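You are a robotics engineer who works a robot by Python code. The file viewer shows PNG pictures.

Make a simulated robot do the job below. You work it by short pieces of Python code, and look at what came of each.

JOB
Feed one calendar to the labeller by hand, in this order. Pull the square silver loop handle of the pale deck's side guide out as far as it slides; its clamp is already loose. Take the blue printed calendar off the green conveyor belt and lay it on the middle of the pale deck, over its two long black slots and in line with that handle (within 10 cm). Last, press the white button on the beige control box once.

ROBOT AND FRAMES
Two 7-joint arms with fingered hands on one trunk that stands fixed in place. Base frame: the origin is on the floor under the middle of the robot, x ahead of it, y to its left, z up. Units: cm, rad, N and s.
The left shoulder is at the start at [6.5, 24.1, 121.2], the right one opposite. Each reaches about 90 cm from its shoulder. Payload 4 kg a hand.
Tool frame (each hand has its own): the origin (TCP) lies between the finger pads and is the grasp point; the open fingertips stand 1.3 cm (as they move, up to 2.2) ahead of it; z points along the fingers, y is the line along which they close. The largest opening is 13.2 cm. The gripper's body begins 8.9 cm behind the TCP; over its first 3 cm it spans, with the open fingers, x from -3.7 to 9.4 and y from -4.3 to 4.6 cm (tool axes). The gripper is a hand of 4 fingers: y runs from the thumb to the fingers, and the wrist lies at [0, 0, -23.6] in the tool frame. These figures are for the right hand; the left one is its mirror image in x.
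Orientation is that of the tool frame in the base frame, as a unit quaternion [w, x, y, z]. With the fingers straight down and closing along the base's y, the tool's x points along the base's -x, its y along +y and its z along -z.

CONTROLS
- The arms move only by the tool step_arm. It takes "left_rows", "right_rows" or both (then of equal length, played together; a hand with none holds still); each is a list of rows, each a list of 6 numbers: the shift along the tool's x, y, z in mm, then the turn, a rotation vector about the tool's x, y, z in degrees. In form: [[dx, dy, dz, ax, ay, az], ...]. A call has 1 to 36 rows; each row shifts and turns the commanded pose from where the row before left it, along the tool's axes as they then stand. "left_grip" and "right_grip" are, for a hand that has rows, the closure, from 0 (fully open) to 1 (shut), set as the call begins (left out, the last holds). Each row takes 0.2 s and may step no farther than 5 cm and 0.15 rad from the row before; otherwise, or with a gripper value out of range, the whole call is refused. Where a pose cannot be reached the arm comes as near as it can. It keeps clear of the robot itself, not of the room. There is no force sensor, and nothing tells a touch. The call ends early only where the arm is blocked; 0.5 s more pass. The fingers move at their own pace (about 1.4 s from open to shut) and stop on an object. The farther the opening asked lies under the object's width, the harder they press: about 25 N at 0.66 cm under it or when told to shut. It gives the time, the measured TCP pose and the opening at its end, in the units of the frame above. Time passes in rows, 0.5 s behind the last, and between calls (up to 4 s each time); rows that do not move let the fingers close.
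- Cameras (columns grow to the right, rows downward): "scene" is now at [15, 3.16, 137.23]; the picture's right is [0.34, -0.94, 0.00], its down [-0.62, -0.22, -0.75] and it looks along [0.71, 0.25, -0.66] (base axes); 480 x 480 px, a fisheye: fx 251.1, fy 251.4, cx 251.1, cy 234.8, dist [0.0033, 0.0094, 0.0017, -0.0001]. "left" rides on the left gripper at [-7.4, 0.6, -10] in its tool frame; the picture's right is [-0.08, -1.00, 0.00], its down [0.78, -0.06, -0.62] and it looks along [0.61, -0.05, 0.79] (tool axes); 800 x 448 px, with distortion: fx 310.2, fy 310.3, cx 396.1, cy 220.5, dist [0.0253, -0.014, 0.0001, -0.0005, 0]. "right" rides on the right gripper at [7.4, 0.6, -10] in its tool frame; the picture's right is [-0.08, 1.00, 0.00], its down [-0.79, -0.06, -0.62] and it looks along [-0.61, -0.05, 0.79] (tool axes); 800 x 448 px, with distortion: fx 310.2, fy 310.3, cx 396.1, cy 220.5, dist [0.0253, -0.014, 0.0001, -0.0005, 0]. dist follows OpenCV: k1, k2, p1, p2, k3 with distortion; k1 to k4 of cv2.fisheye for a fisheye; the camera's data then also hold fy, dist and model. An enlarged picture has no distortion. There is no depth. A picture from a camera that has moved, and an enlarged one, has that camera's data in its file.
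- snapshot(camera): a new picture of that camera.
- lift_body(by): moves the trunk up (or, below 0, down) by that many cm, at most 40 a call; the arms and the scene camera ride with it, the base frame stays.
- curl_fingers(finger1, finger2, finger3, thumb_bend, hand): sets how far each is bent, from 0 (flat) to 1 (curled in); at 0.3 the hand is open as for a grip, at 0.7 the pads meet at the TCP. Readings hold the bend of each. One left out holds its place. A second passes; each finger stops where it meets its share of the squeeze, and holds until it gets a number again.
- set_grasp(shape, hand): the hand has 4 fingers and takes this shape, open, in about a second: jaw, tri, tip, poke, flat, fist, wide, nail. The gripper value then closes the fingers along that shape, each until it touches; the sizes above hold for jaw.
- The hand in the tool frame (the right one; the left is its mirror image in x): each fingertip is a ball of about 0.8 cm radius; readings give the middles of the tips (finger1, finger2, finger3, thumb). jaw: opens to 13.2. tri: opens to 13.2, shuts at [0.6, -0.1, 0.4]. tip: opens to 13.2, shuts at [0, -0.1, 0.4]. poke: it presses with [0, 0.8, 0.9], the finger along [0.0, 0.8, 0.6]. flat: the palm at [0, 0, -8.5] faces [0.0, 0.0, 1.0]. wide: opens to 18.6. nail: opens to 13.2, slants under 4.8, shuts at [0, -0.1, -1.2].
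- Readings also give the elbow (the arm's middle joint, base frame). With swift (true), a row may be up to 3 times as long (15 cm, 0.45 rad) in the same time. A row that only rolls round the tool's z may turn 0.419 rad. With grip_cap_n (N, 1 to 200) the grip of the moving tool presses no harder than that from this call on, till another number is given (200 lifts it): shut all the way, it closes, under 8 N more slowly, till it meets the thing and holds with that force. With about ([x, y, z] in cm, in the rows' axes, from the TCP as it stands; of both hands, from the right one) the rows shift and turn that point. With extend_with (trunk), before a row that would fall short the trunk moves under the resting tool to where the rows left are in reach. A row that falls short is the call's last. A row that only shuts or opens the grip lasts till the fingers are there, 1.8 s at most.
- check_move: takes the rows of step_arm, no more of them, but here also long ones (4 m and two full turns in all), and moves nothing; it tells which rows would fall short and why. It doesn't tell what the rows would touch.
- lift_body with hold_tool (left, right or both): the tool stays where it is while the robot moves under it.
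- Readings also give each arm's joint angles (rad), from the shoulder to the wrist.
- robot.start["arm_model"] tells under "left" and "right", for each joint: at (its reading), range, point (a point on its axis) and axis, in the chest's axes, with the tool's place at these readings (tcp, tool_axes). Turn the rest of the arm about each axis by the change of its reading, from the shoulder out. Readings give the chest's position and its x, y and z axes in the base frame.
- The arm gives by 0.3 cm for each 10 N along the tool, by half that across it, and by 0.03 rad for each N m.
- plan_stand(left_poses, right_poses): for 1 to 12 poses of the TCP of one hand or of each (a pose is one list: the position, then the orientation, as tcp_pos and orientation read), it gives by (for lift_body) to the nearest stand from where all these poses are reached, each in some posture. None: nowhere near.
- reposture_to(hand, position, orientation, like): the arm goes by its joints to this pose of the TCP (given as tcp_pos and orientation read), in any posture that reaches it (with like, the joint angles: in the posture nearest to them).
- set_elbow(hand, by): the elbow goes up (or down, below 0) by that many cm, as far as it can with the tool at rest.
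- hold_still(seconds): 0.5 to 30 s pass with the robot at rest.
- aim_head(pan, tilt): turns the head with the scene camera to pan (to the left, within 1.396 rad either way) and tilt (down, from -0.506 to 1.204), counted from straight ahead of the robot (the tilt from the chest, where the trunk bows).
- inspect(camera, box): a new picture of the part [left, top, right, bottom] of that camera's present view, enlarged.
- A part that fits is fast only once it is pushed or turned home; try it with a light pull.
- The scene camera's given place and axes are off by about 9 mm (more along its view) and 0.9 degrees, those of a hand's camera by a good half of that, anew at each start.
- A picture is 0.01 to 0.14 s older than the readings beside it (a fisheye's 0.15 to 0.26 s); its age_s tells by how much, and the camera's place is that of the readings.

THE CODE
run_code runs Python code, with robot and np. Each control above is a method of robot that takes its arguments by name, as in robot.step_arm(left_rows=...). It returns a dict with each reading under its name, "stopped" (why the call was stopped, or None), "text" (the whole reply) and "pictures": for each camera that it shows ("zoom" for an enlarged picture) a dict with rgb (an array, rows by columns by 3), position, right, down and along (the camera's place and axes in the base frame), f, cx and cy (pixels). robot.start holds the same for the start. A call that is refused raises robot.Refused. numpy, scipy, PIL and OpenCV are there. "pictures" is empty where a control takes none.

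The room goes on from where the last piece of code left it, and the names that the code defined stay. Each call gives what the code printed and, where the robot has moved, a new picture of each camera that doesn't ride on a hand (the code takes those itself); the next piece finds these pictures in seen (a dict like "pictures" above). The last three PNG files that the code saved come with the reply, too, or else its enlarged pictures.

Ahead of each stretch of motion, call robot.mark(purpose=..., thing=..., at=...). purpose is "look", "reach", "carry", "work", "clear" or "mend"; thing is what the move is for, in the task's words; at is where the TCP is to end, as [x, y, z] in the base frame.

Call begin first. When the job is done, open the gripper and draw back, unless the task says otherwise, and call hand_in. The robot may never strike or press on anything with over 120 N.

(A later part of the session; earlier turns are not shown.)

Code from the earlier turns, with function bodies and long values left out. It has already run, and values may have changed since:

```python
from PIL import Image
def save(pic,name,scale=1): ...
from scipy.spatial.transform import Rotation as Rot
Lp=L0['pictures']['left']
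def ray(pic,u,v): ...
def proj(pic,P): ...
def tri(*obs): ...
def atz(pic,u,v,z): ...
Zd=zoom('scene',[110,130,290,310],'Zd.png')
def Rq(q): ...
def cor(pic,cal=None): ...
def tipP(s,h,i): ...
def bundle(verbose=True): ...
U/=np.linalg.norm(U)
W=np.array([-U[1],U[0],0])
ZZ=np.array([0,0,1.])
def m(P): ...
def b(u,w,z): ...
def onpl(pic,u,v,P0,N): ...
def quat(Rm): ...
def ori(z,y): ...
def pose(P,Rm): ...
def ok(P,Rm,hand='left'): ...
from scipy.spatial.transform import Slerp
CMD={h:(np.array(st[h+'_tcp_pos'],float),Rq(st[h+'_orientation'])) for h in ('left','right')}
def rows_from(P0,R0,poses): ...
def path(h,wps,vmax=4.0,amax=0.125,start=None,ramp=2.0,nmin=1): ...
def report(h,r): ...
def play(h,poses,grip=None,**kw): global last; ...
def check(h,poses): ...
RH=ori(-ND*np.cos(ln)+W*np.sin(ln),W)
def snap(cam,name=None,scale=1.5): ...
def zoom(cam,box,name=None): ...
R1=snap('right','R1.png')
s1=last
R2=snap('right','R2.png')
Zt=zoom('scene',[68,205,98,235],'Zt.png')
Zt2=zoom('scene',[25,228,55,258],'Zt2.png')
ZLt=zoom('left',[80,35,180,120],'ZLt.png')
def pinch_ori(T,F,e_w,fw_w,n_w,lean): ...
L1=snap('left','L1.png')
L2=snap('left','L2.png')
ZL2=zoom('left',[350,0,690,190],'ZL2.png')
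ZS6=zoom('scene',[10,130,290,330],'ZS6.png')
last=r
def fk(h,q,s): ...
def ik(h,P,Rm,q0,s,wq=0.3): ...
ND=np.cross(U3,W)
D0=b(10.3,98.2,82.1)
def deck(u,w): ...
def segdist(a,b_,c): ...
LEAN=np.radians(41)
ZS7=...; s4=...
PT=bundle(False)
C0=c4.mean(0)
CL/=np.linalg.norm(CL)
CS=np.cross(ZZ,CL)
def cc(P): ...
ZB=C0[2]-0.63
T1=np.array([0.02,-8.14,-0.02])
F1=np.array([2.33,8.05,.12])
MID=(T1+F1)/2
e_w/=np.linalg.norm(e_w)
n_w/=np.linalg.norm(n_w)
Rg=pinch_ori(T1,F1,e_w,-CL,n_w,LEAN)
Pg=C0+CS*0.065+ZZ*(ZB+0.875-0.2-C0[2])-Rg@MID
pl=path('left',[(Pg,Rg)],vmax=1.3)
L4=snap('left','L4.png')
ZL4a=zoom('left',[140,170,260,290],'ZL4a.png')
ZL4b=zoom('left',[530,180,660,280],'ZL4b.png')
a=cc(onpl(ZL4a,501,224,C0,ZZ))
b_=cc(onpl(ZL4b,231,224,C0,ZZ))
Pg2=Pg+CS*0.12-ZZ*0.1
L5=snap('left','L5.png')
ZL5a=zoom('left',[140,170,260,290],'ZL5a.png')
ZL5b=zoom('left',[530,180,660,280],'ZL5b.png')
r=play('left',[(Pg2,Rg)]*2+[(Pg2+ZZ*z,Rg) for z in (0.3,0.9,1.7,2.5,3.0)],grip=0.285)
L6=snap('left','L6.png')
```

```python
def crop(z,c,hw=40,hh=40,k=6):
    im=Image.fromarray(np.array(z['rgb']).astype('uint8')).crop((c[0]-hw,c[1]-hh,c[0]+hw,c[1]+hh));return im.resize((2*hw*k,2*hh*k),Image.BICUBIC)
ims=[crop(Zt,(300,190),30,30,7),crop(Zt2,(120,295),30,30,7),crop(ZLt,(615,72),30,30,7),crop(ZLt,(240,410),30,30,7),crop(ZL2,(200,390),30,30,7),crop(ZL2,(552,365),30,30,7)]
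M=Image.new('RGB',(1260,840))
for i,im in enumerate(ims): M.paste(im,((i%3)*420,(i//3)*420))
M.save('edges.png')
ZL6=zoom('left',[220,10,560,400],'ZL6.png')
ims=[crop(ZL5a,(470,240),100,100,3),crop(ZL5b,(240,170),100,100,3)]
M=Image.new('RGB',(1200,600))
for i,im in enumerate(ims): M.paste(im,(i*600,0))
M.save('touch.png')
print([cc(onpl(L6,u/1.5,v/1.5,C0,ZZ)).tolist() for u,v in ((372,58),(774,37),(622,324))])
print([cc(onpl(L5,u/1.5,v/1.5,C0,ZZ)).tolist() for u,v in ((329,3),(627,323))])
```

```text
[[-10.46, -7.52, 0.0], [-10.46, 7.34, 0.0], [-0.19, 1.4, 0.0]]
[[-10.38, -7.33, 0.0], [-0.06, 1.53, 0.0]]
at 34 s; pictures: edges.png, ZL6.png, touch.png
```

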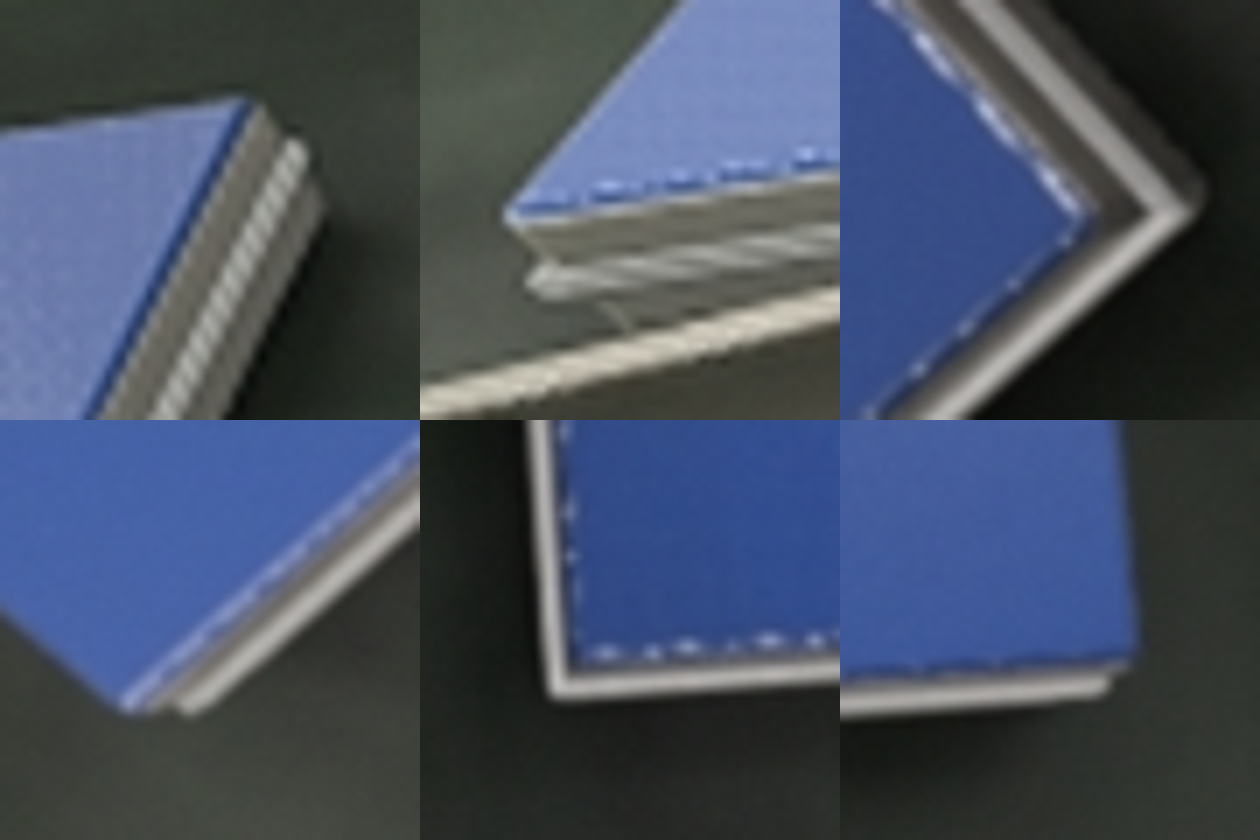

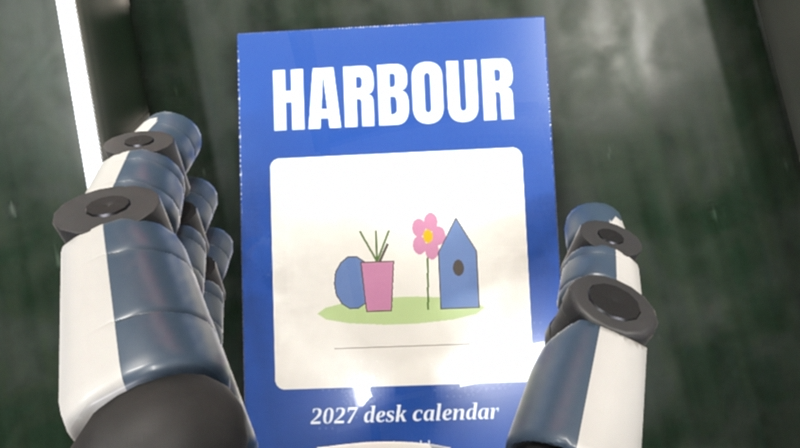

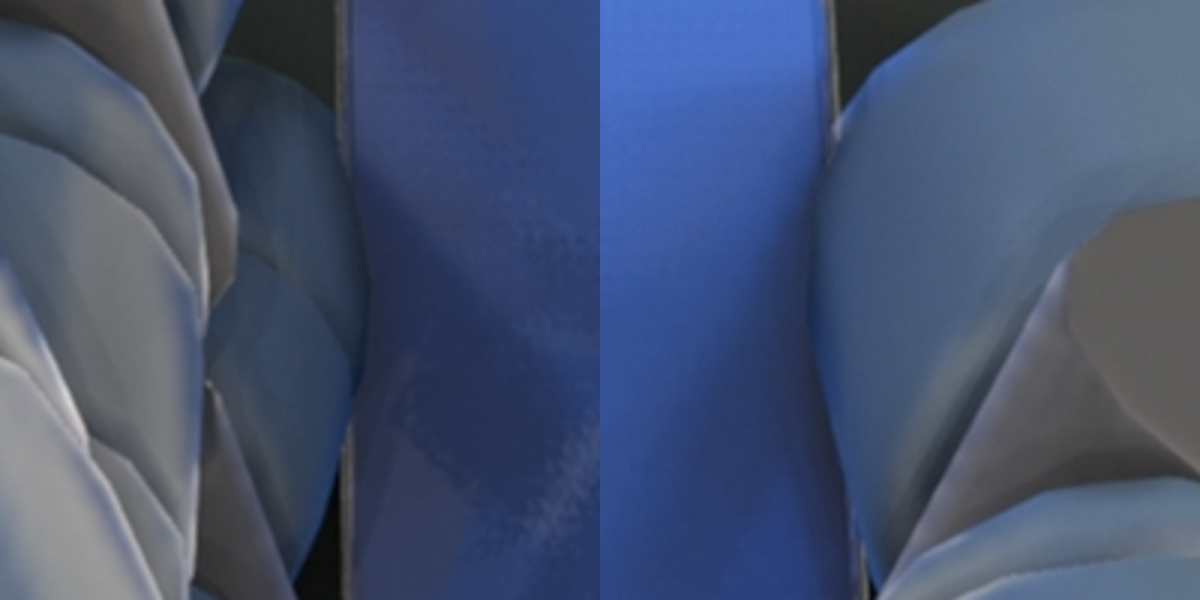

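```python
Pg3=Pg2-ZZ*0.42-CL*0.1
robot.mark(purpose='mend',thing='blue printed calendar',at=[float(v) for v in Pg3.round(1)])
top=CMD['left'][0]
r=play('left',[(top+(Pg3-top)*s,Rg) for s in (0.05,0.25,0.55,0.82,0.96,1.0)],grip=0.15);s8=r
print(r['left_fingertips'])
for i in (2,3): print(cc(tipP(r,'left',i)))
ZL7a=zoom('left',[140,170,260,290],'ZL7a.png')
ZL7b=zoom('left',[530,180,660,280],'ZL7b.png')
L7=snap('left','L7.png')
```

```text
left t 35.5 stopped None m [-32.06  90.52  91.38] err(m) [ 0.15 -0.16  0.17] rot err(tool,deg) [ 0.12  0.4  -0.19] open 15.34 bend [0.18, 0.18, 0.18, 0.12]
[[-2.33, 8.7, -0.35], [0.01, 8.65, -0.29], [2.31, 8.66, -0.29], [0.0, -8.87, -0.42]]
[ 0.29 -8.72 -0.02]
[0.38 8.96 0.05]
at 36 s; pictures: scene, ZL7a.png, ZL7b.png, L7.png
```

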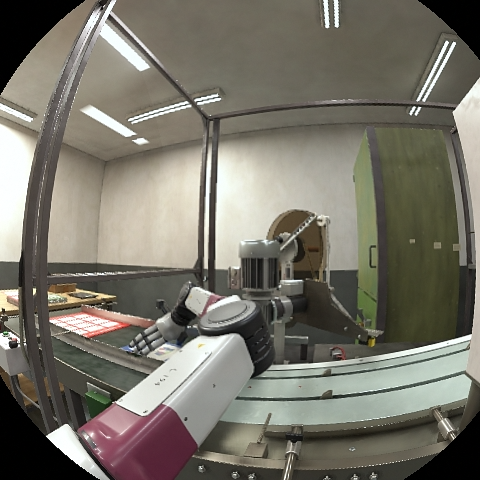

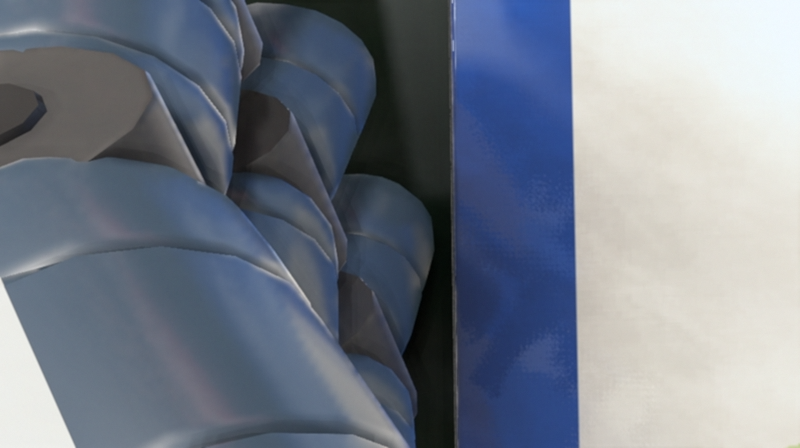

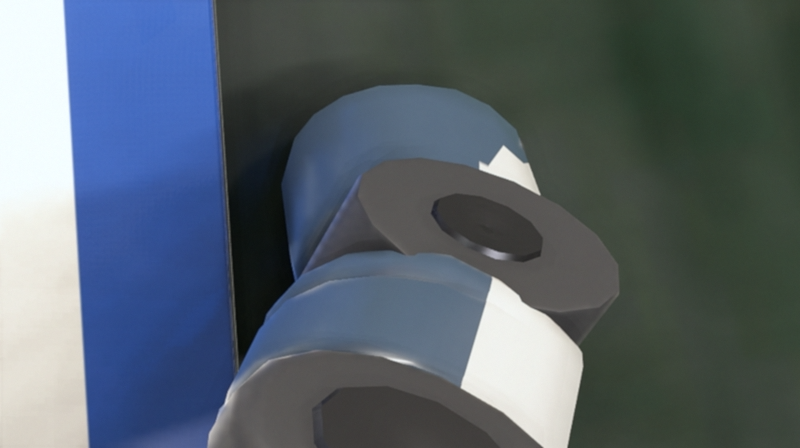

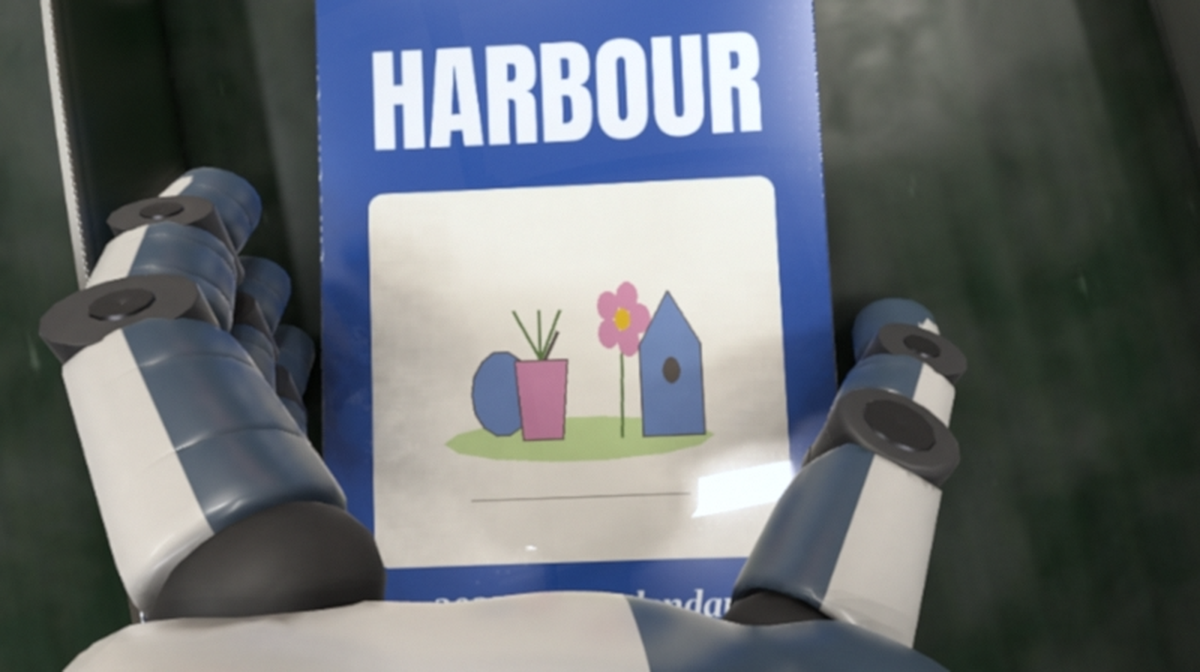

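```python
a=cc(onpl(ZL7a,455,224,C0,ZZ));b_=cc(onpl(ZL7b,222,224,C0,ZZ));print(a,b_,'width',b_[1]-a[1])
r=play('left',[(Pg3,Rg)]*4,grip=0.27,grip_cap_n=12);s9=r
print(r['left_fingertips'])
for i in (2,3): print(cc(tipP(r,'left',i)))
ZL8a=zoom('left',[140,170,260,290],'ZL8a.png')
ZL8b=zoom('left',[530,180,660,280],'ZL8b.png')
L8=snap('left','L8.png')
```

```text
[ 0.16 -7.44  0.  ] [0.69 7.38 0.  ] width 14.82
left t 37.1 stopped None m [-32.09  90.56  91.59] err(m) [ 0.12 -0.12  0.38] rot err(tool,deg) [ 0.54  0.55 -0.4 ] open 13.43 bend [0.31, 0.31, 0.22, 0.25]
[[-2.31, 7.11, 0.58], [-0.01, 7.08, 0.56], [2.24, 8.34, 0.09], [0.0, -7.95, 0.11]]
[-0.03 -8.36 -0.15]
[-0.07  8.09  0.  ]
at 37 s; pictures: scene, ZL8a.png, ZL8b.png, L8.png
```

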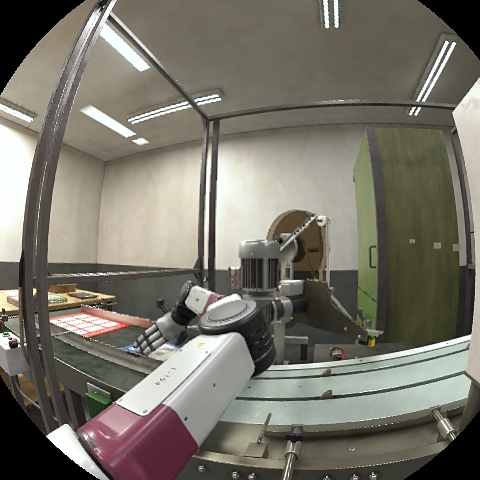

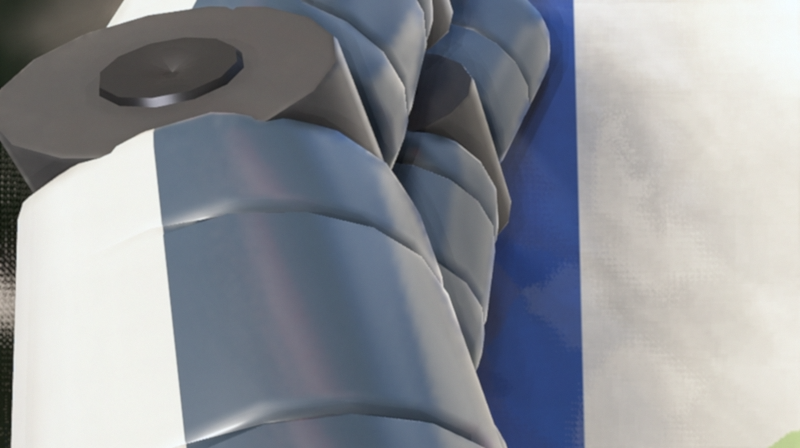

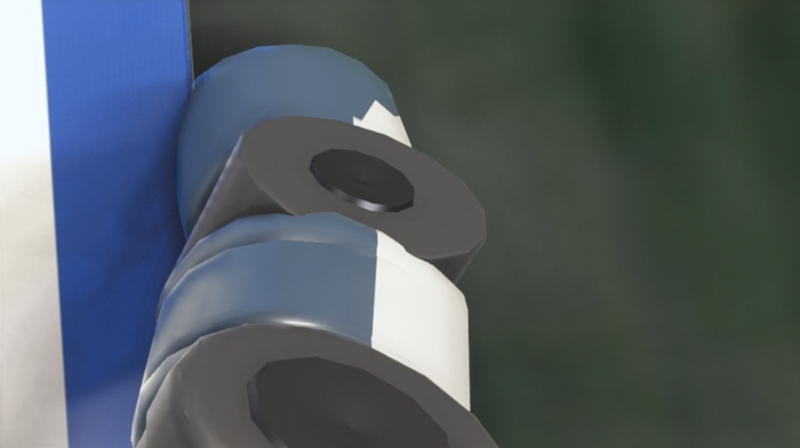

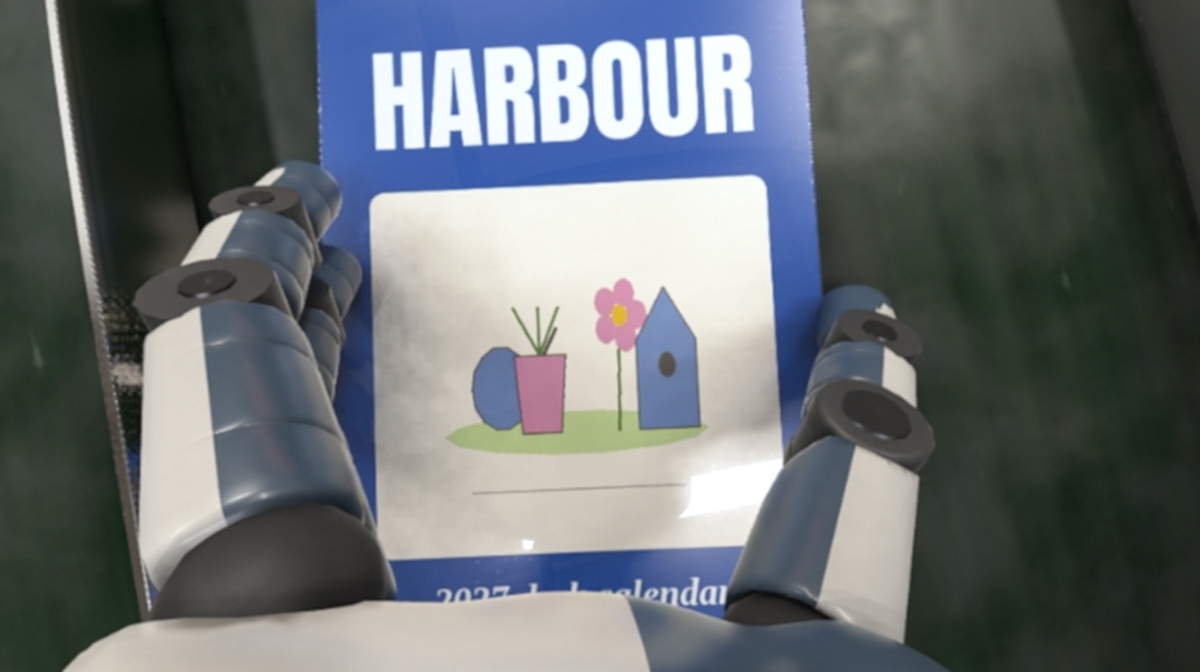

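```python
robot.mark(purpose='carry',thing='blue printed calendar',at=[float(v) for v in deck(39,98.2).round(1)])
r=play('left',[(Pg3+ZZ*z,Rg) for z in (0.25,0.6,1.1,1.7,2.2)]);s10=r
print(r['left_fingertips'])
for i in (2,3): print(cc(tipP(r,'left',i)))
L9=snap('left','L9.png')
ZL9b=zoom('left',[530,180,660,280],'ZL9b.png')
ZS9=zoom('scene',[105,310,195,385],'ZS9.png')
```

```text
left t 38.5 stopped None m [-31.99  90.42  93.63] err(m) [ 0.23 -0.26  0.22] rot err(tool,deg) [ 0.07  0.59 -0.22] open 13.31 bend [0.29, 0.29, 0.28, 0.31]
[[-2.32, 7.5, 0.37], [-0.03, 7.6, 0.41], [2.24, 7.6, 0.35], [0.01, -7.63, 0.33]]
[ 0.02 -7.75  1.7 ]
[-0.14  7.64  1.83]
at 39 s; pictures: scene, L9.png, ZL9b.png, ZS9.png
```

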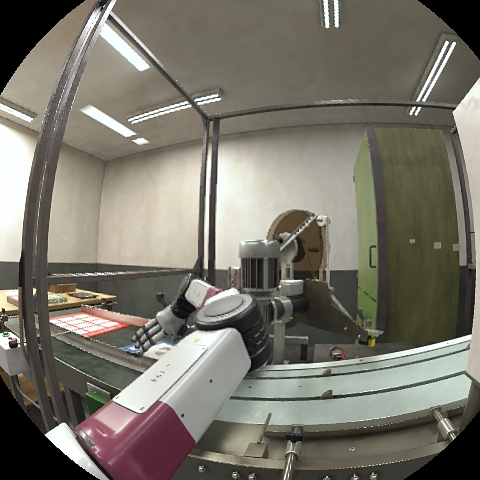

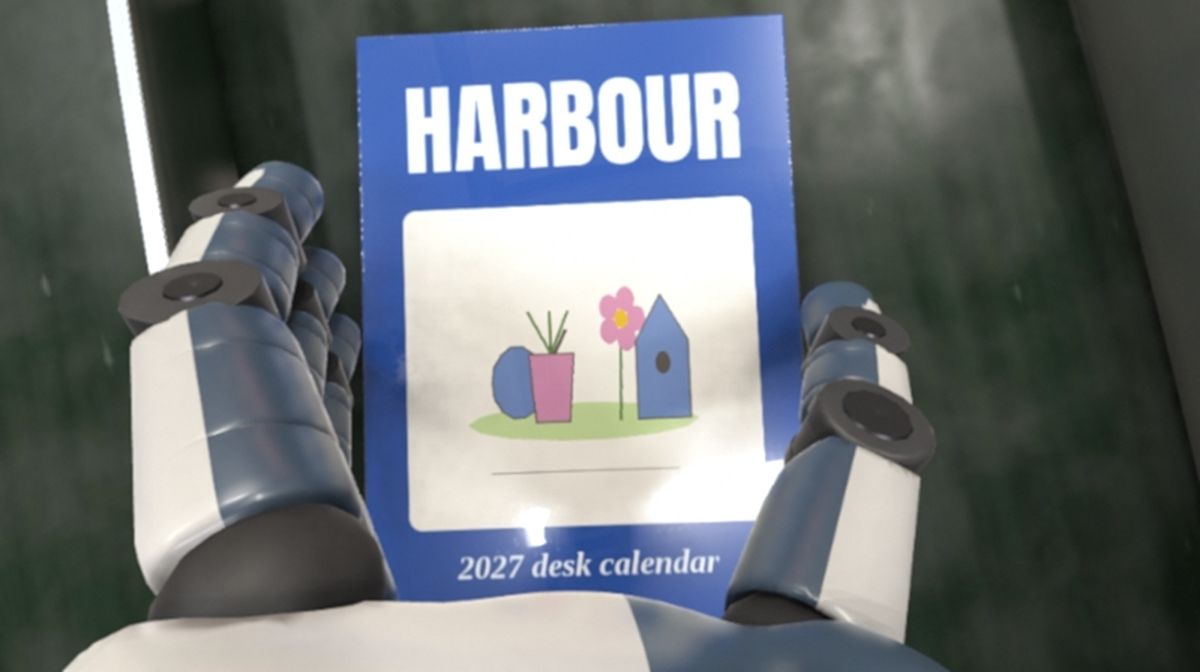

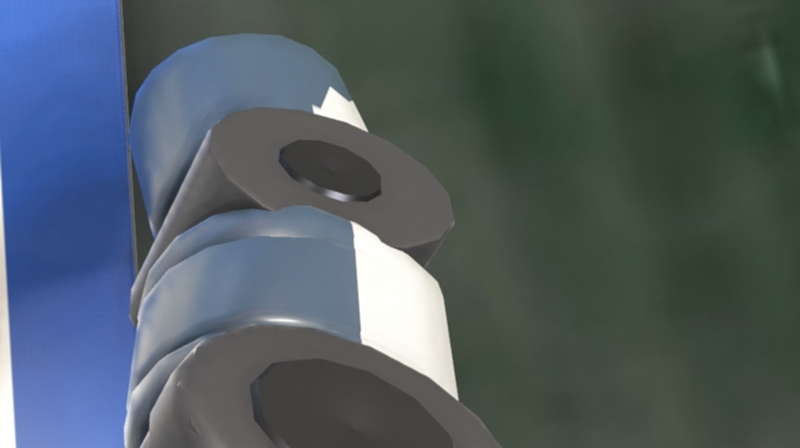

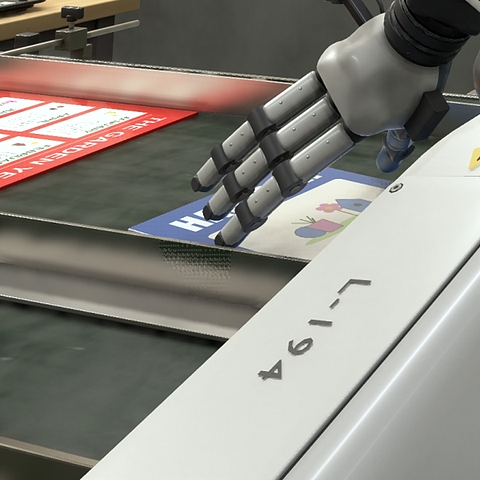

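```python
for k,obs in {'yellow':((Zd,288,104),(ZS6,338,97)),'peel tip':((Zd,306,80),(ZS6,347,84)),'gear hub':((Zd,16,106),(ZS6,89,72)),'stop yellow':((Zd,48,132),(ZS6,152,114))}.items():
    P,e=tri(*[(cor(o[0]),o[1],o[2]) for o in obs]);print(k,m(P),e)
print('axle',m(PT['big']))
for uv in ((530,440),(700,402),(900,360)):
    o,d=ray(cor(L1),uv[0]/1.5,uv[1]/1.5); print('L1 end',m(o+d*(87.6-o[2])/d[2]))
for uv in ((470,513),(760,452),(1130,366)):
    o,d=ray(cor(L2),uv[0]/1.5,uv[1]/1.5); print('L2 end',m(o+d*(87.6-o[2])/d[2]))
print('red',m(onpl(ZS9,199,113,ZZ*90.3,ZZ)),m(onpl(Lp,5,135,ZZ*90.3,ZZ)))
print([cc(onpl(L9,u/1.5,v/1.5,C0,ZZ)).tolist() for u,v in ((356,37),(783,14),(621,318))])
# finger links in the tool frame
def intool(pic,u,v,s,h,x):
    Rm=Rq(s[h+'_orientation']);P0=np.array(s[h+'_tcp_pos'])
    return (Rm.T@(onpl(pic,u,v,P0+Rm[:,0]*x,Rm[:,0])-P0)).round(2)
print('half: f1 DIP,PIP; thumb DIP,PIP',[intool(R1,u/1.5,v/1.5,s1,'right',x).tolist() for u,v,x in ((852,189,3.3),(991,279,3.45),(387,315,1.15),(255,425,1.3))])
print('open',[intool(L9,u/1.5,v/1.5,s10,'left',x).tolist() for u,v,x in ((236,202,-3.3),(191,286,-3.45),(868,327,-1.15),(876,413,-1.3))])
sR2={'right_tcp_pos':b(40.68,37.82,88.35),'right_orientation':quat(RH)}
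print('shut',[intool(R2,u/1.5,v/1.5,sR2,'right',x).tolist() for u,v,x in ((708,191,3.3),(843,263,3.45),(497,305,1.15),(356,388,1.3))])
ZS10=zoom('scene',[200,200,480,440],'ZS10.png')
```

```text
yellow [ 33.   111.62  92.02] [0.31, 0.31]
peel tip [ 36.81 113.64  94.68] [0.4, 0.4]
gear hub [ -8.32 104.81 101.84] [0.16, 0.16]
stop yellow [ -7.89 118.22  91.51] [0.25, 0.25]
axle [-9.83 65.25 87.33]
L1 end [-7.8  65.85 87.6 ]
L1 end [-8.03 86.49 87.6 ]
L1 end [ -8.06 109.99  87.6 ]
L2 end [-7.41 65.65 87.6 ]
L2 end [-7.38 86.28 87.6 ]
L2 end [ -7.94 111.77  87.6 ]
red [-60.59 108.41  90.3 ] [-61.45  94.21  90.3 ]
[[-10.87, -7.61, 0.0], [-10.85, 7.31, 0.0], [-0.58, 1.33, 0.0]]
half: f1 DIP,PIP; thumb DIP,PIP [[3.3, 4.86, -2.02], [3.45, 5.08, -5.31], [1.15, -4.44, -2.0], [1.3, -5.47, -5.11]]
open [[-3.3, 6.98, -1.82], [-3.45, 5.72, -5.0], [-1.15, -7.13, -1.58], [-1.3, -5.74, -4.65]]
shut [[3.3, 2.28, -1.51], [3.45, 3.46, -4.65], [1.15, -2.19, -1.76], [1.3, -4.25, -4.28]]
at 39 s; pictures: ZS10.png
```

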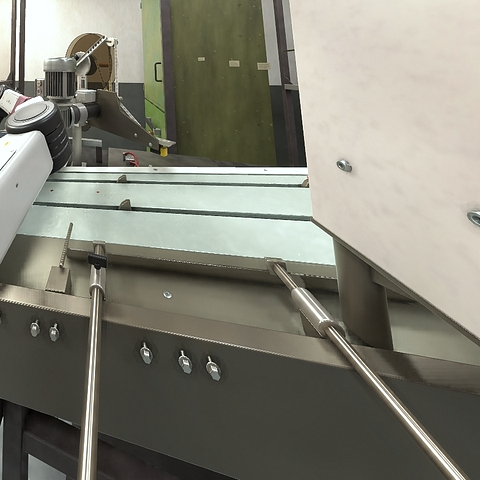

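```python
print('next lug',m(onpl(ZS10,305,187,D0,ND)),'lugs',m(onpl(ZS10,125,210,D0,ND)),m(onpl(ZS10,123,182,D0,ND)),'slots',m(onpl(ZS10,270,217,D0,ND)),m(onpl(ZS10,250,185,D0,ND)))
def hand_ori(head_deg,alpha_deg,up=1,roll=0):
    hd=np.radians(head_deg);al=np.radians(alpha_deg)
    f=W*np.cos(hd)+U*np.sin(hd)
    return ori(f*np.cos(al)-ZZ*np.sin(al),up*ZZ)@Rot.from_rotvec([0,0,np.radians(roll)]).as_matrix()
def sim(h,poses,q,s,every=3):
    out=[]
    for i,(P,Rm) in enumerate(poses):
        q,e=ik(h,P,Rm,q,s);pp=fk(h,q,s)[2]
        if i%every==0 or i==len(poses)-1: print('  ',i,m(P),q.round(2),round(e,1),'elbow',m(pp[3]),'wrist',m(pp[5]))
    return q
q0=np.array(last['left_joint angles']);print(q0)
Pd=Pg3+U*19.5
print('drag');q1=sim('left',path('left',[(Pd,Rg)]),q0,last)
for up in (1,-1):
    print('up',up)
    Rk=hand_ori(-68,15,up);Pk=b(-4.5,87,90.4)
    q2=sim('left',path('left',[(Pk-Rk[:,2]*7+ZZ*3,Rk),(Pk,Rk)],start=(Pd,Rg)),q1,last,6)
    Rl=hand_ori(15,28,up)
    q3=sim('left',path('left',[(b(10,86,99),hand_ori(-45,5,up)),(b(37,91,94),Rl)],start=(Pk,Rk)),q2,last,5)
```

```text
next lug [ 65.32 103.59  88.95] lugs [18.34 89.53 83.1 ] [ 18.54 103.7   83.13] slots [49.68 90.24 87.  ] [ 53.33 103.89  87.46]
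[ 2.644  0.457 -1.611  1.077  0.74  -1.066  2.189]
drag
   0 [-31.24  90.68  93.3 ] [ 2.63  0.44 -1.6   1.09  0.74 -1.06  2.2 ] 0.0 elbow [  4.1   63.74 108.7 ] wrist [-15.9   88.38 111.15]
   3 [-20.51  90.68  92.09] [ 2.55  0.21 -1.58  1.2   0.75 -1.12  2.31] 0.0 elbow [ 11.72  61.52 107.43] wrist [ -5.18  88.38 109.94]
   6 [-12.71  90.68  91.21] [ 2.5   0.09 -1.57  1.2   0.75 -1.21  2.42] 0.0 elbow [ 15.82  59.55 106.17] wrist [  2.63  88.38 109.06]
up 1
   0 [-12.13  90.43  91.5 ] [ 2.5   0.07 -1.57  1.2   0.73 -1.21  2.4 ] 0.0 elbow [ 16.29  59.25 106.11] wrist [  3.47  88.23 109.13]
   6 [4.000e-02 8.534e+01 9.743e+01] [ 2.46 -0.28 -1.58  1.27  0.41 -1.3   1.93] 0.0 elbow [ 24.87  51.11 104.8 ] wrist [ 20.37  82.33 109.12]
   12 [ 5.91 82.84 99.26] [ 2.79 -0.4  -0.96  1.42 -0.32 -1.19  1.89] 0.0 elbow [ 25.31  44.82 112.86] wrist [ 27.34  75.94 106.47]
   18 [-1.87 85.94 92.39] [ 2.7  -0.31 -0.95  1.59 -0.49 -0.87  1.93] 0.0 elbow [ 24.46  48.42 110.75] wrist [19.29 77.34 98.48]
   20 [-4.5 87.  90.4] [ 2.66 -0.26 -0.97  1.59 -0.5  -0.81  1.96] 0.0 elbow [ 23.82  50.28 109.51] wrist [16.67 78.45 96.52]
   0 [-3.68 86.91 90.98] [ 2.66 -0.28 -0.97  1.6  -0.51 -0.8   1.97] 0.0 elbow [ 24.29  49.54 109.57] wrist [17.37 77.87 96.81]
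   5 [11.55 86.03 99.5 ] [ 2.97 -0.4  -0.58  1.68 -1.14 -0.91  2.27] 2.7 elbow [ 23.87  42.22 116.94] wrist [ 27.69  69.43 100.87]
   10 [26.06 88.06 98.83] [ 2.97 -0.4  -0.49  1.54 -1.33 -0.58  2.2 ] 12.1 elbow [ 24.03  42.1  116.79] wrist [ 33.03  68.85 102.07]
   15 [37. 91. 94.] [ 2.97 -0.4  -0.6   1.5  -1.36  0.07  2.11] 0.0 elbow [ 23.75  42.38 117.01] wrist [ 31.6   70.84 105.1 ]
up -1
   0 [-12.13  90.43  91.5 ] [ 2.5   0.06 -1.58  1.23  0.76 -1.2   2.45] 0.0 elbow [ 16.56  59.04 106.18] wrist [  3.26  87.8  109.25]
   6 [8.000e-02 8.533e+01 9.746e+01] [ 2.07 -0.26 -2.23  1.56  1.19 -1.37  3.  ] 0.0 elbow [25.33 51.27 93.52] wrist [ 17.8   76.98 110.7 ]
   12 [ 5.96 82.82 99.3 ] [ 1.84 -0.29 -2.57  1.97  1.43 -1.37  3.  ] 40.7 elbow [25.15 48.61 86.6 ] wrist [ 16.26  66.14 111.64]
   18 [-1.85 85.93 92.41] [ 2.7  -0.31 -0.96  1.59  2.66  0.88  1.93] 0.0 elbow [ 24.54  48.41 110.58] wrist [19.34 77.39 98.48]
   20 [-4.5 87.  90.4] [ 2.65 -0.26 -0.98  1.59  2.65  0.81  1.96] 0.0 elbow [ 23.88  50.24 109.41] wrist [16.67 78.44 96.52]
   0 [-3.68 86.91 90.98] [ 2.66 -0.28 -0.98  1.6   2.64  0.8   1.96] 0.0 elbow [ 24.35  49.5  109.47] wrist [17.37 77.86 96.81]
   5 [11.55 86.03 99.5 ] [ 2.97 -0.4  -0.58  1.68  2.    0.91  2.27] 2.7 elbow [ 23.87  42.22 116.94] wrist [ 27.69  69.43 100.87]
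   10 [26.06 88.06 98.83] [ 2.97 -0.4  -0.49  1.54  1.81  0.58  2.2 ] 12.1 elbow [ 24.03  42.1  116.79] wrist [ 33.03  68.85 102.07]
   15 [37. 91. 94.] [ 2.97 -0.4  -0.6   1.5   1.78 -0.07  2.11] 0.0 elbow [ 23.75  42.38 117.01] wrist [ 31.59  70.84 105.1 ]
at 39 s; pictures: none, as the robot has not moved
```

```python
C1=C0-CL*0.4-CS*0.12
T2=np.array([0,-6.0,0.4]);F2=np.array([2.33,5.8,.5]);MID2=(T2+F2)/2
e_w=-CS*12.0-ZZ*0.15;e_w/=np.linalg.norm(e_w);n_w=ZZ-e_w*(ZZ@e_w);n_w/=np.linalg.norm(n_w)
Rd=pinch_ori(T2,F2,e_w,-CL,n_w,LEAN)
Pd0=C1-CL*1.8+ZZ*(0.875-0.03-0.6)-Rd@MID2
print(np.degrees(Rot.from_matrix(Rg.T@Rd).magnitude()),m(CMD['left'][0]),m(Pd0))
top=CMD['left'][0]
sl=Slerp([0,1],Rot.from_matrix([Rg,Rd]))
poses=[]
for s,zs in ((0.2,0),(0.55,0.05),(0.85,0.3),(1,0.65),(1,0.9),(1,1)):
    P=top+(Pd0-top)*s;P[2]=top[2]+(Pd0[2]-top[2])*zs;poses.append((P,sl(s).as_matrix()))
poses+=[(Pd0+U*d,Rd) for d in (0.4,1.3,2.5,3.5,4.0)]
robot.mark(purpose='mend',thing='blue printed calendar',at=[float(v) for v in (Pd0+U*19.5).round(1)])
r=play('left',poses,grip=0.45,grip_cap_n=200);s11=r
print(r['left_fingertips'])
for i in (1,2,3): print(cc(tipP(r,'left',i)))
L10=snap('left','L10.png')
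```

```text
2.9288746901230605 [-32.21  90.68  93.41] [-34.07  90.65  92.23]
left t 41.2 stopped None m [-29.86  90.39  93.  ] err(m) [ 0.21 -0.27  0.77] rot err(tool,deg) [ 0.13 -0.15 -0.77] open 10.1 bend [0.39, 0.39, 0.38, 0.4]
[[-2.22, 5.83, 0.6], [-0.05, 5.78, 0.64], [2.31, 6.04, 0.52], [-0.06, -5.64, 0.42]]
[ 0.2  -5.31  2.31]
[ 1.99 -5.98  0.9 ]
[1.85 5.94 1.22]
at 41 s; pictures: scene, L10.png
```

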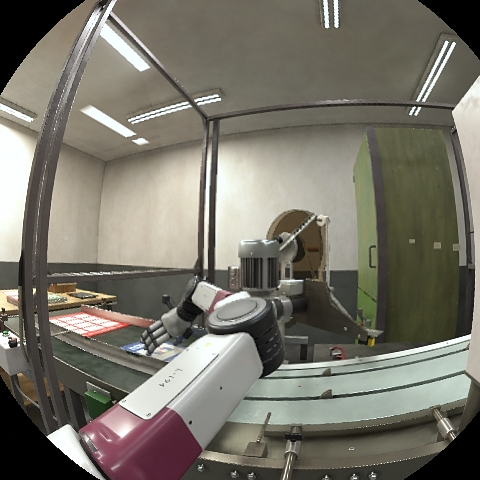

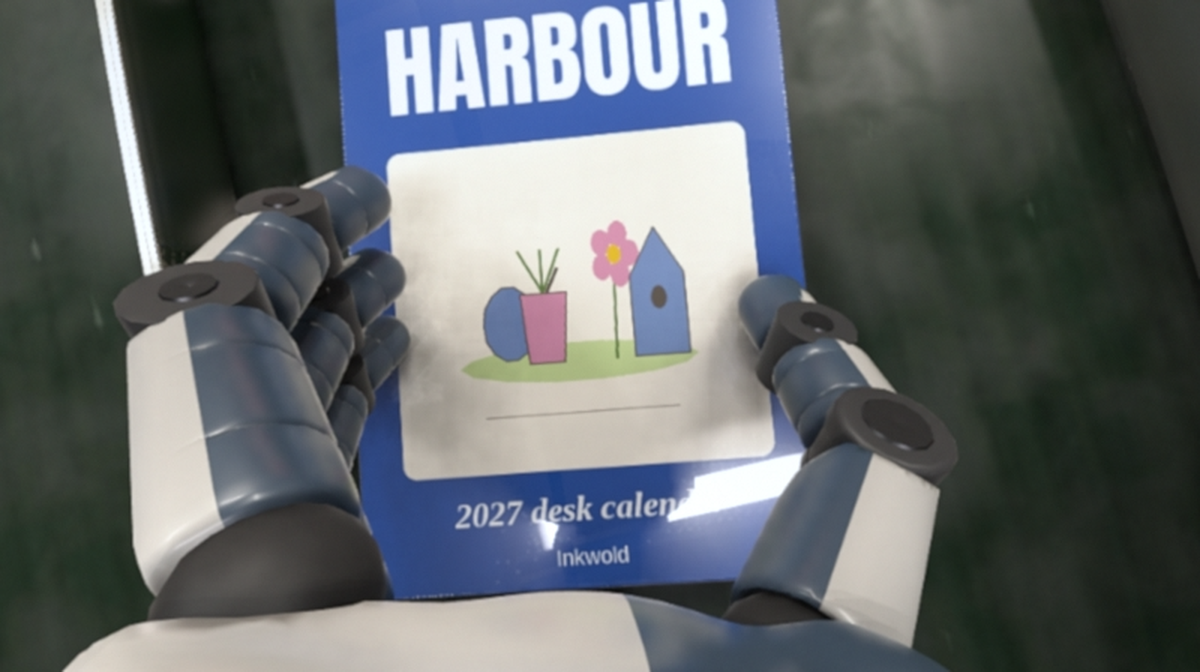

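```python
print([cc(onpl(L10,u/1.5,v/1.5,C0,ZZ)).tolist() for u,v in ((614,254),(659,297),(336,2),(358,400),(777,2),(803,280),(700,583))], cc(PT['flower']),cc(PT['hole']))
print([cc(onpl(L9,u/1.5,v/1.5,C0,ZZ)).tolist() for u,v in ((621,318),(663,362))])
ZL10=zoom('left',[200,130,360,290],'ZL10.png')
ZL10b=zoom('left',[450,150,610,290],'ZL10b.png')
ZS11=zoom('scene',[115,320,195,380],'ZS11.png')
print(last['text'])
```

```text
[[-0.23, 1.46, 0.0], [1.3, 2.8, 0.0], [-9.76, -7.41, 0.0], [3.91, -7.31, 0.0], [-8.09, 7.43, 0.0], [1.13, 7.4, 0.0], [10.32, 3.33, 0.0]] [-0.16  1.41  0.03] [1.4  2.78 0.04]
[[-0.58, 1.33, 0.0], [0.96, 2.69, 0.0]]
time_s: 41.2
left_tcp_pos: [44.14, 84.34, 93.0]
left_orientation: [-0.135, 0.791, -0.5, -0.324]
left_opening: 10.1
left_shape: wide
left_bend: [0.39, 0.39, 0.38, 0.4]
left_fingertips: [[-2.22, 5.83, 0.6], [-0.05, 5.78, 0.64], [2.31, 6.04, 0.52], [-0.06, -5.64, 0.42]]
left_joint angles: [2.621, 0.398, -1.602, 1.14, 0.756, -1.047, 2.152]
left_elbow: [49.26, 39.94, 108.72]
right_tcp_pos: [58.45, -13.15, 119.16]
right_orientation: [0.193, 0.339, 0.796, 0.462]
right_opening: 7.68
right_shape: jaw
right_bend: [0.47, 0.47, 0.47, 0.47]
right_fingertips: [[2.3, 4.67, 0.57], [0.06, 4.73, 0.46], [-2.24, 4.65, 0.66], [0.01, -4.78, 0.26]]
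right_joint angles: [2.965, 1.005, 1.897, 2.012, -1.23, -1.222, 0.511]
right_elbow: [36.2, -51.59, 111.52]
left joints allow a turn about the tool's z of: [5.411, -0.873]
trunk travel left (down, up): [0.0, 35.1]
chest position: [19.41, -0.2, 98.77]
chest axes: [[0.7731, 0.0007, -0.6342], [0.0, 1.0, 0.0012], [0.6342, -0.0009, 0.7731]]
head pan, tilt: [1.049, -0.101]
at 41 s; pictures: ZL10.png, ZL10b.png, ZS11.png
```

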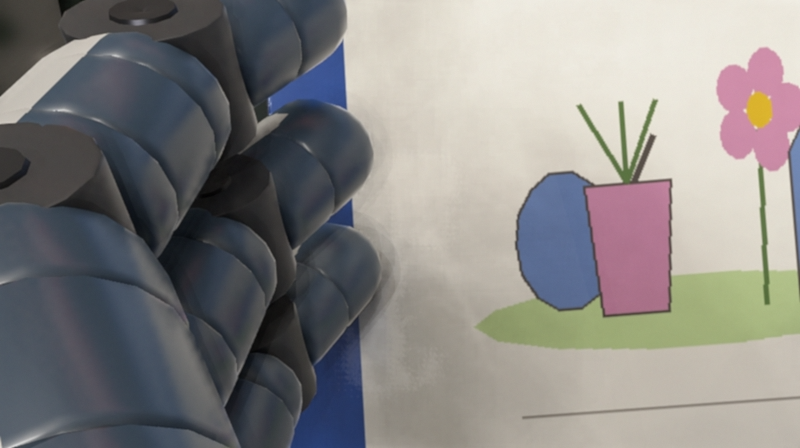

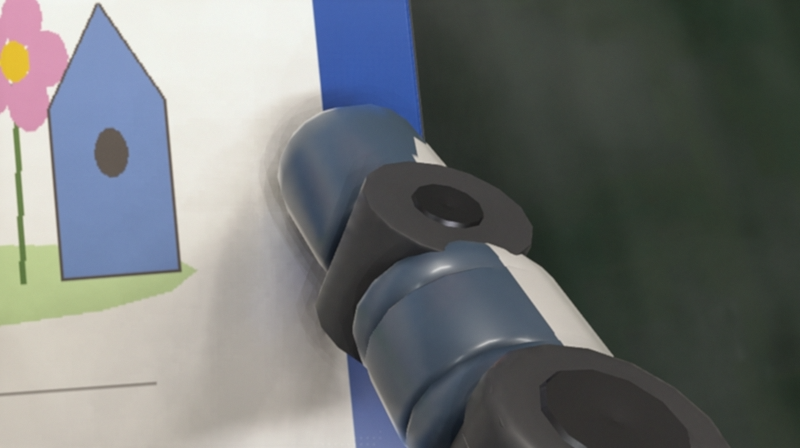

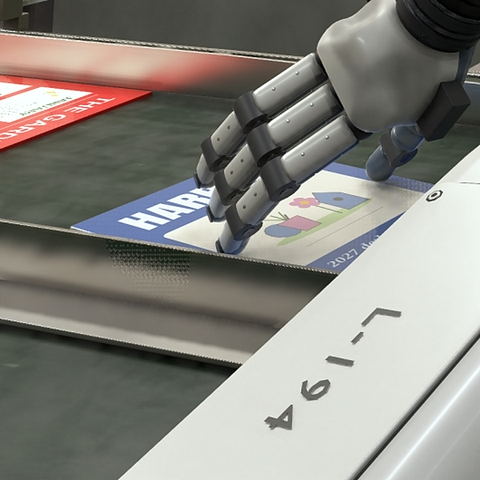

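```python
ZS12=zoom('scene',[30,240,210,380],'ZS12.png')
def line_uz(pic,u,v):
    o,d=ray(cor(pic),u,v);return np.array([o@U,o[2]]),np.array([d@U,d[2]])/np.hypot(d@U,d[2])
def cross2(a,b_):
    t=np.linalg.solve(np.array([a[1],-b_[1]]).T,b_[0]-a[0]);return (a[0]+a[1]*t[0]).round(1)
print(ZS12['f'])
save(L1,'L1big.png',2)
im=Image.open('L1big.png').crop((0,0,900,300));im.save('L1crop.png')
im=Image.fromarray(np.array(ZS7['rgb']).astype('uint8')).crop((0,0,480,120)).resize((1440,360));im.save('ZS7crop.png')
import os;os.remove('L1big.png')
```

```text
385.0
at 41 s; pictures: ZS12.png, L1crop.png, ZS7crop.png
```

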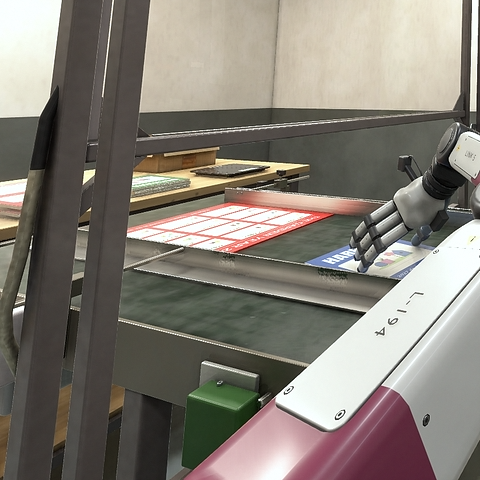

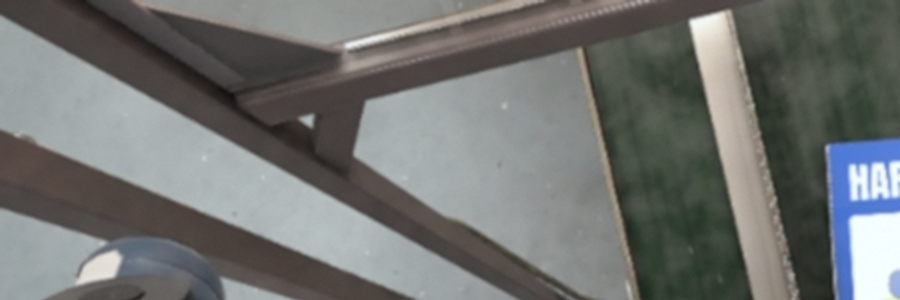

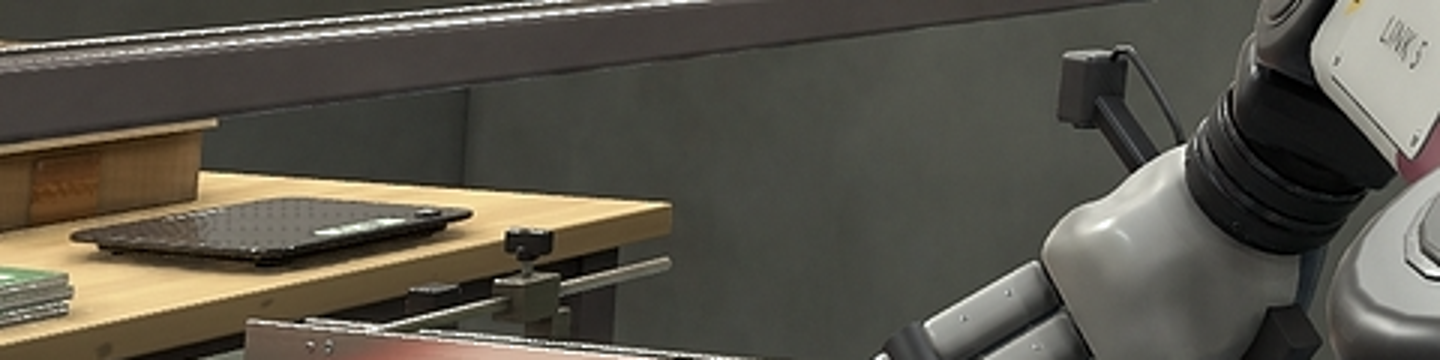

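```python
for a in ((L1,430/2,88/2),(L1,690/2,17/2)):
    for b2 in ((ZS7,220/3,123/3),(ZS7,700/3,60/3),(ZS12,160,153),(ZS12,420,120)):
        print(cross2(line_uz(*a),line_uz(*b2)))
# hand outline in the scene picture, relative to the TCP (u,z), on the plane w=TCP w
Pt=np.array(last['left_tcp_pos'])
for k,uv in {'cam top':(405,155),'wrist top':(455,122),'wrist front':(438,150),'link5 top':(472,128)}.items():
    P=onpl(ZS12,*uv,Pt-W*1.5,W);print(k,m(P-Pt))
```

```text
[-39.3 112.6]
[-39.2 112.7]
[-39.1 112.9]
[-38.6 113.5]
[-39.9 112.5]
[-39.8 112.6]
[-39.7 112.8]
[-39.2 113.5]
cam top [ 2.86 -1.5  16.01]
wrist top [12.56 -1.5  21.99]
wrist front [ 9.43 -1.5  17.16]
link5 top [15.78 -1.5  21.07]
at 41 s; pictures: none, as the robot has not moved
```

```python
C1=C0-CL*0.25-CS*0.03
Rb=pinch_ori(T2,F2,e_w,-CL,n_w,np.radians(44))
Pb=C1-CL*13.0+ZZ*0.0-Rb@MID2
top=CMD['left'][0]
hi=Pb.copy();hi[2]=93.55
print(m(top),m(hi),m(Pb))
poses=[(top+ZZ*0.8,Rd),(top+ZZ*1.3-CL*0.5,Rd)]
poses+=path('left',[(hi,Rb)],start=poses[-1],vmax=2.8,ramp=1.5)
poses+=[(hi+(Pb-hi)*s,Rb) for s in (0.35,0.8,1.0)]
poses+=[(Pb+U*d,Rb) for d in (0.5,1.5,2.8,4.2,5.0)]
for P,Rm in poses: print(cc(P+Rm@F2),cc(P+Rm@T2))
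rc=check('left',poses)
if 'every row' in rc['text']:
    robot.mark(purpose='mend',thing='blue printed calendar',at=[float(v) for v in (Pb+U*21).round(1)])
    r=play('left',poses);s12=r
    print(r['left_fingertips'])
    for i in (1,2,3): print(cc(tipP(r,'left',i)))
    L11=snap('left','L11.png')
    ZS13=zoom('scene',[105,310,195,385],'ZS13.png')
```

```text
[-30.07  90.65  92.23] [-44.92  92.4   93.55] [-44.92  92.4   92.01]
[ 1.75 -5.53  0.97] [1.75 6.5  1.12]
[ 1.25 -5.53  1.47] [1.25 6.5  1.62]
[ 0.4  -5.56  1.47] [0.4  6.47 1.62]
[-2.16 -5.65  1.47] [-2.16  6.38  1.62]
[-4.72 -5.74  1.47] [-4.72  6.29  1.62]
[-7.28 -5.83  1.46] [-7.28  6.2   1.62]
[-9.84 -5.92  1.46] [-9.84  6.1   1.61]
[-12.4   -6.01   1.46] [-12.4    6.01   1.61]
[-13.25  -6.04   1.46] [-13.25   5.98   1.61]
[-13.25  -6.04   0.92] [-13.25   5.98   1.07]
[-13.25  -6.04   0.23] [-13.25   5.98   0.38]
[-13.25  -6.04  -0.08] [-13.25   5.98   0.08]
[-12.76  -5.97  -0.08] [-12.76   6.06   0.08]
[-11.77  -5.82  -0.08] [-11.77   6.21   0.08]
[-10.48  -5.62  -0.08] [-10.48   6.41   0.08]
[-9.1  -5.41 -0.08] [-9.1   6.62  0.08]
[-8.31 -5.29 -0.08] [-8.31  6.74  0.08]
every row is in reach
left fingertips at the last pose, as now bent (base frame): [[32.5, 92.0, 93.9], [33.2, 90.4, 92.3], [33.5, 88.7, 90.9], [43.3, 95.7, 91.0]]
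left t 45.0 stopped None m [-39.8   92.31  92.25] err(m) [ 0.12 -0.09  0.24] rot err(tool,deg) [ 0.01 -0.03 -0.47] open 10.35 bend [0.39, 0.39, 0.39, 0.39]
[[-2.3, 6.03, 0.52], [0.04, 6.02, 0.46], [2.3, 5.87, 0.52], [0.01, -6.02, 0.48]]
[-9.76 -5.16  1.75]
[-8.19 -5.41  0.14]
[-8.26  6.69  0.28]
at 45 s; pictures: scene, L11.png, ZS13.png
```

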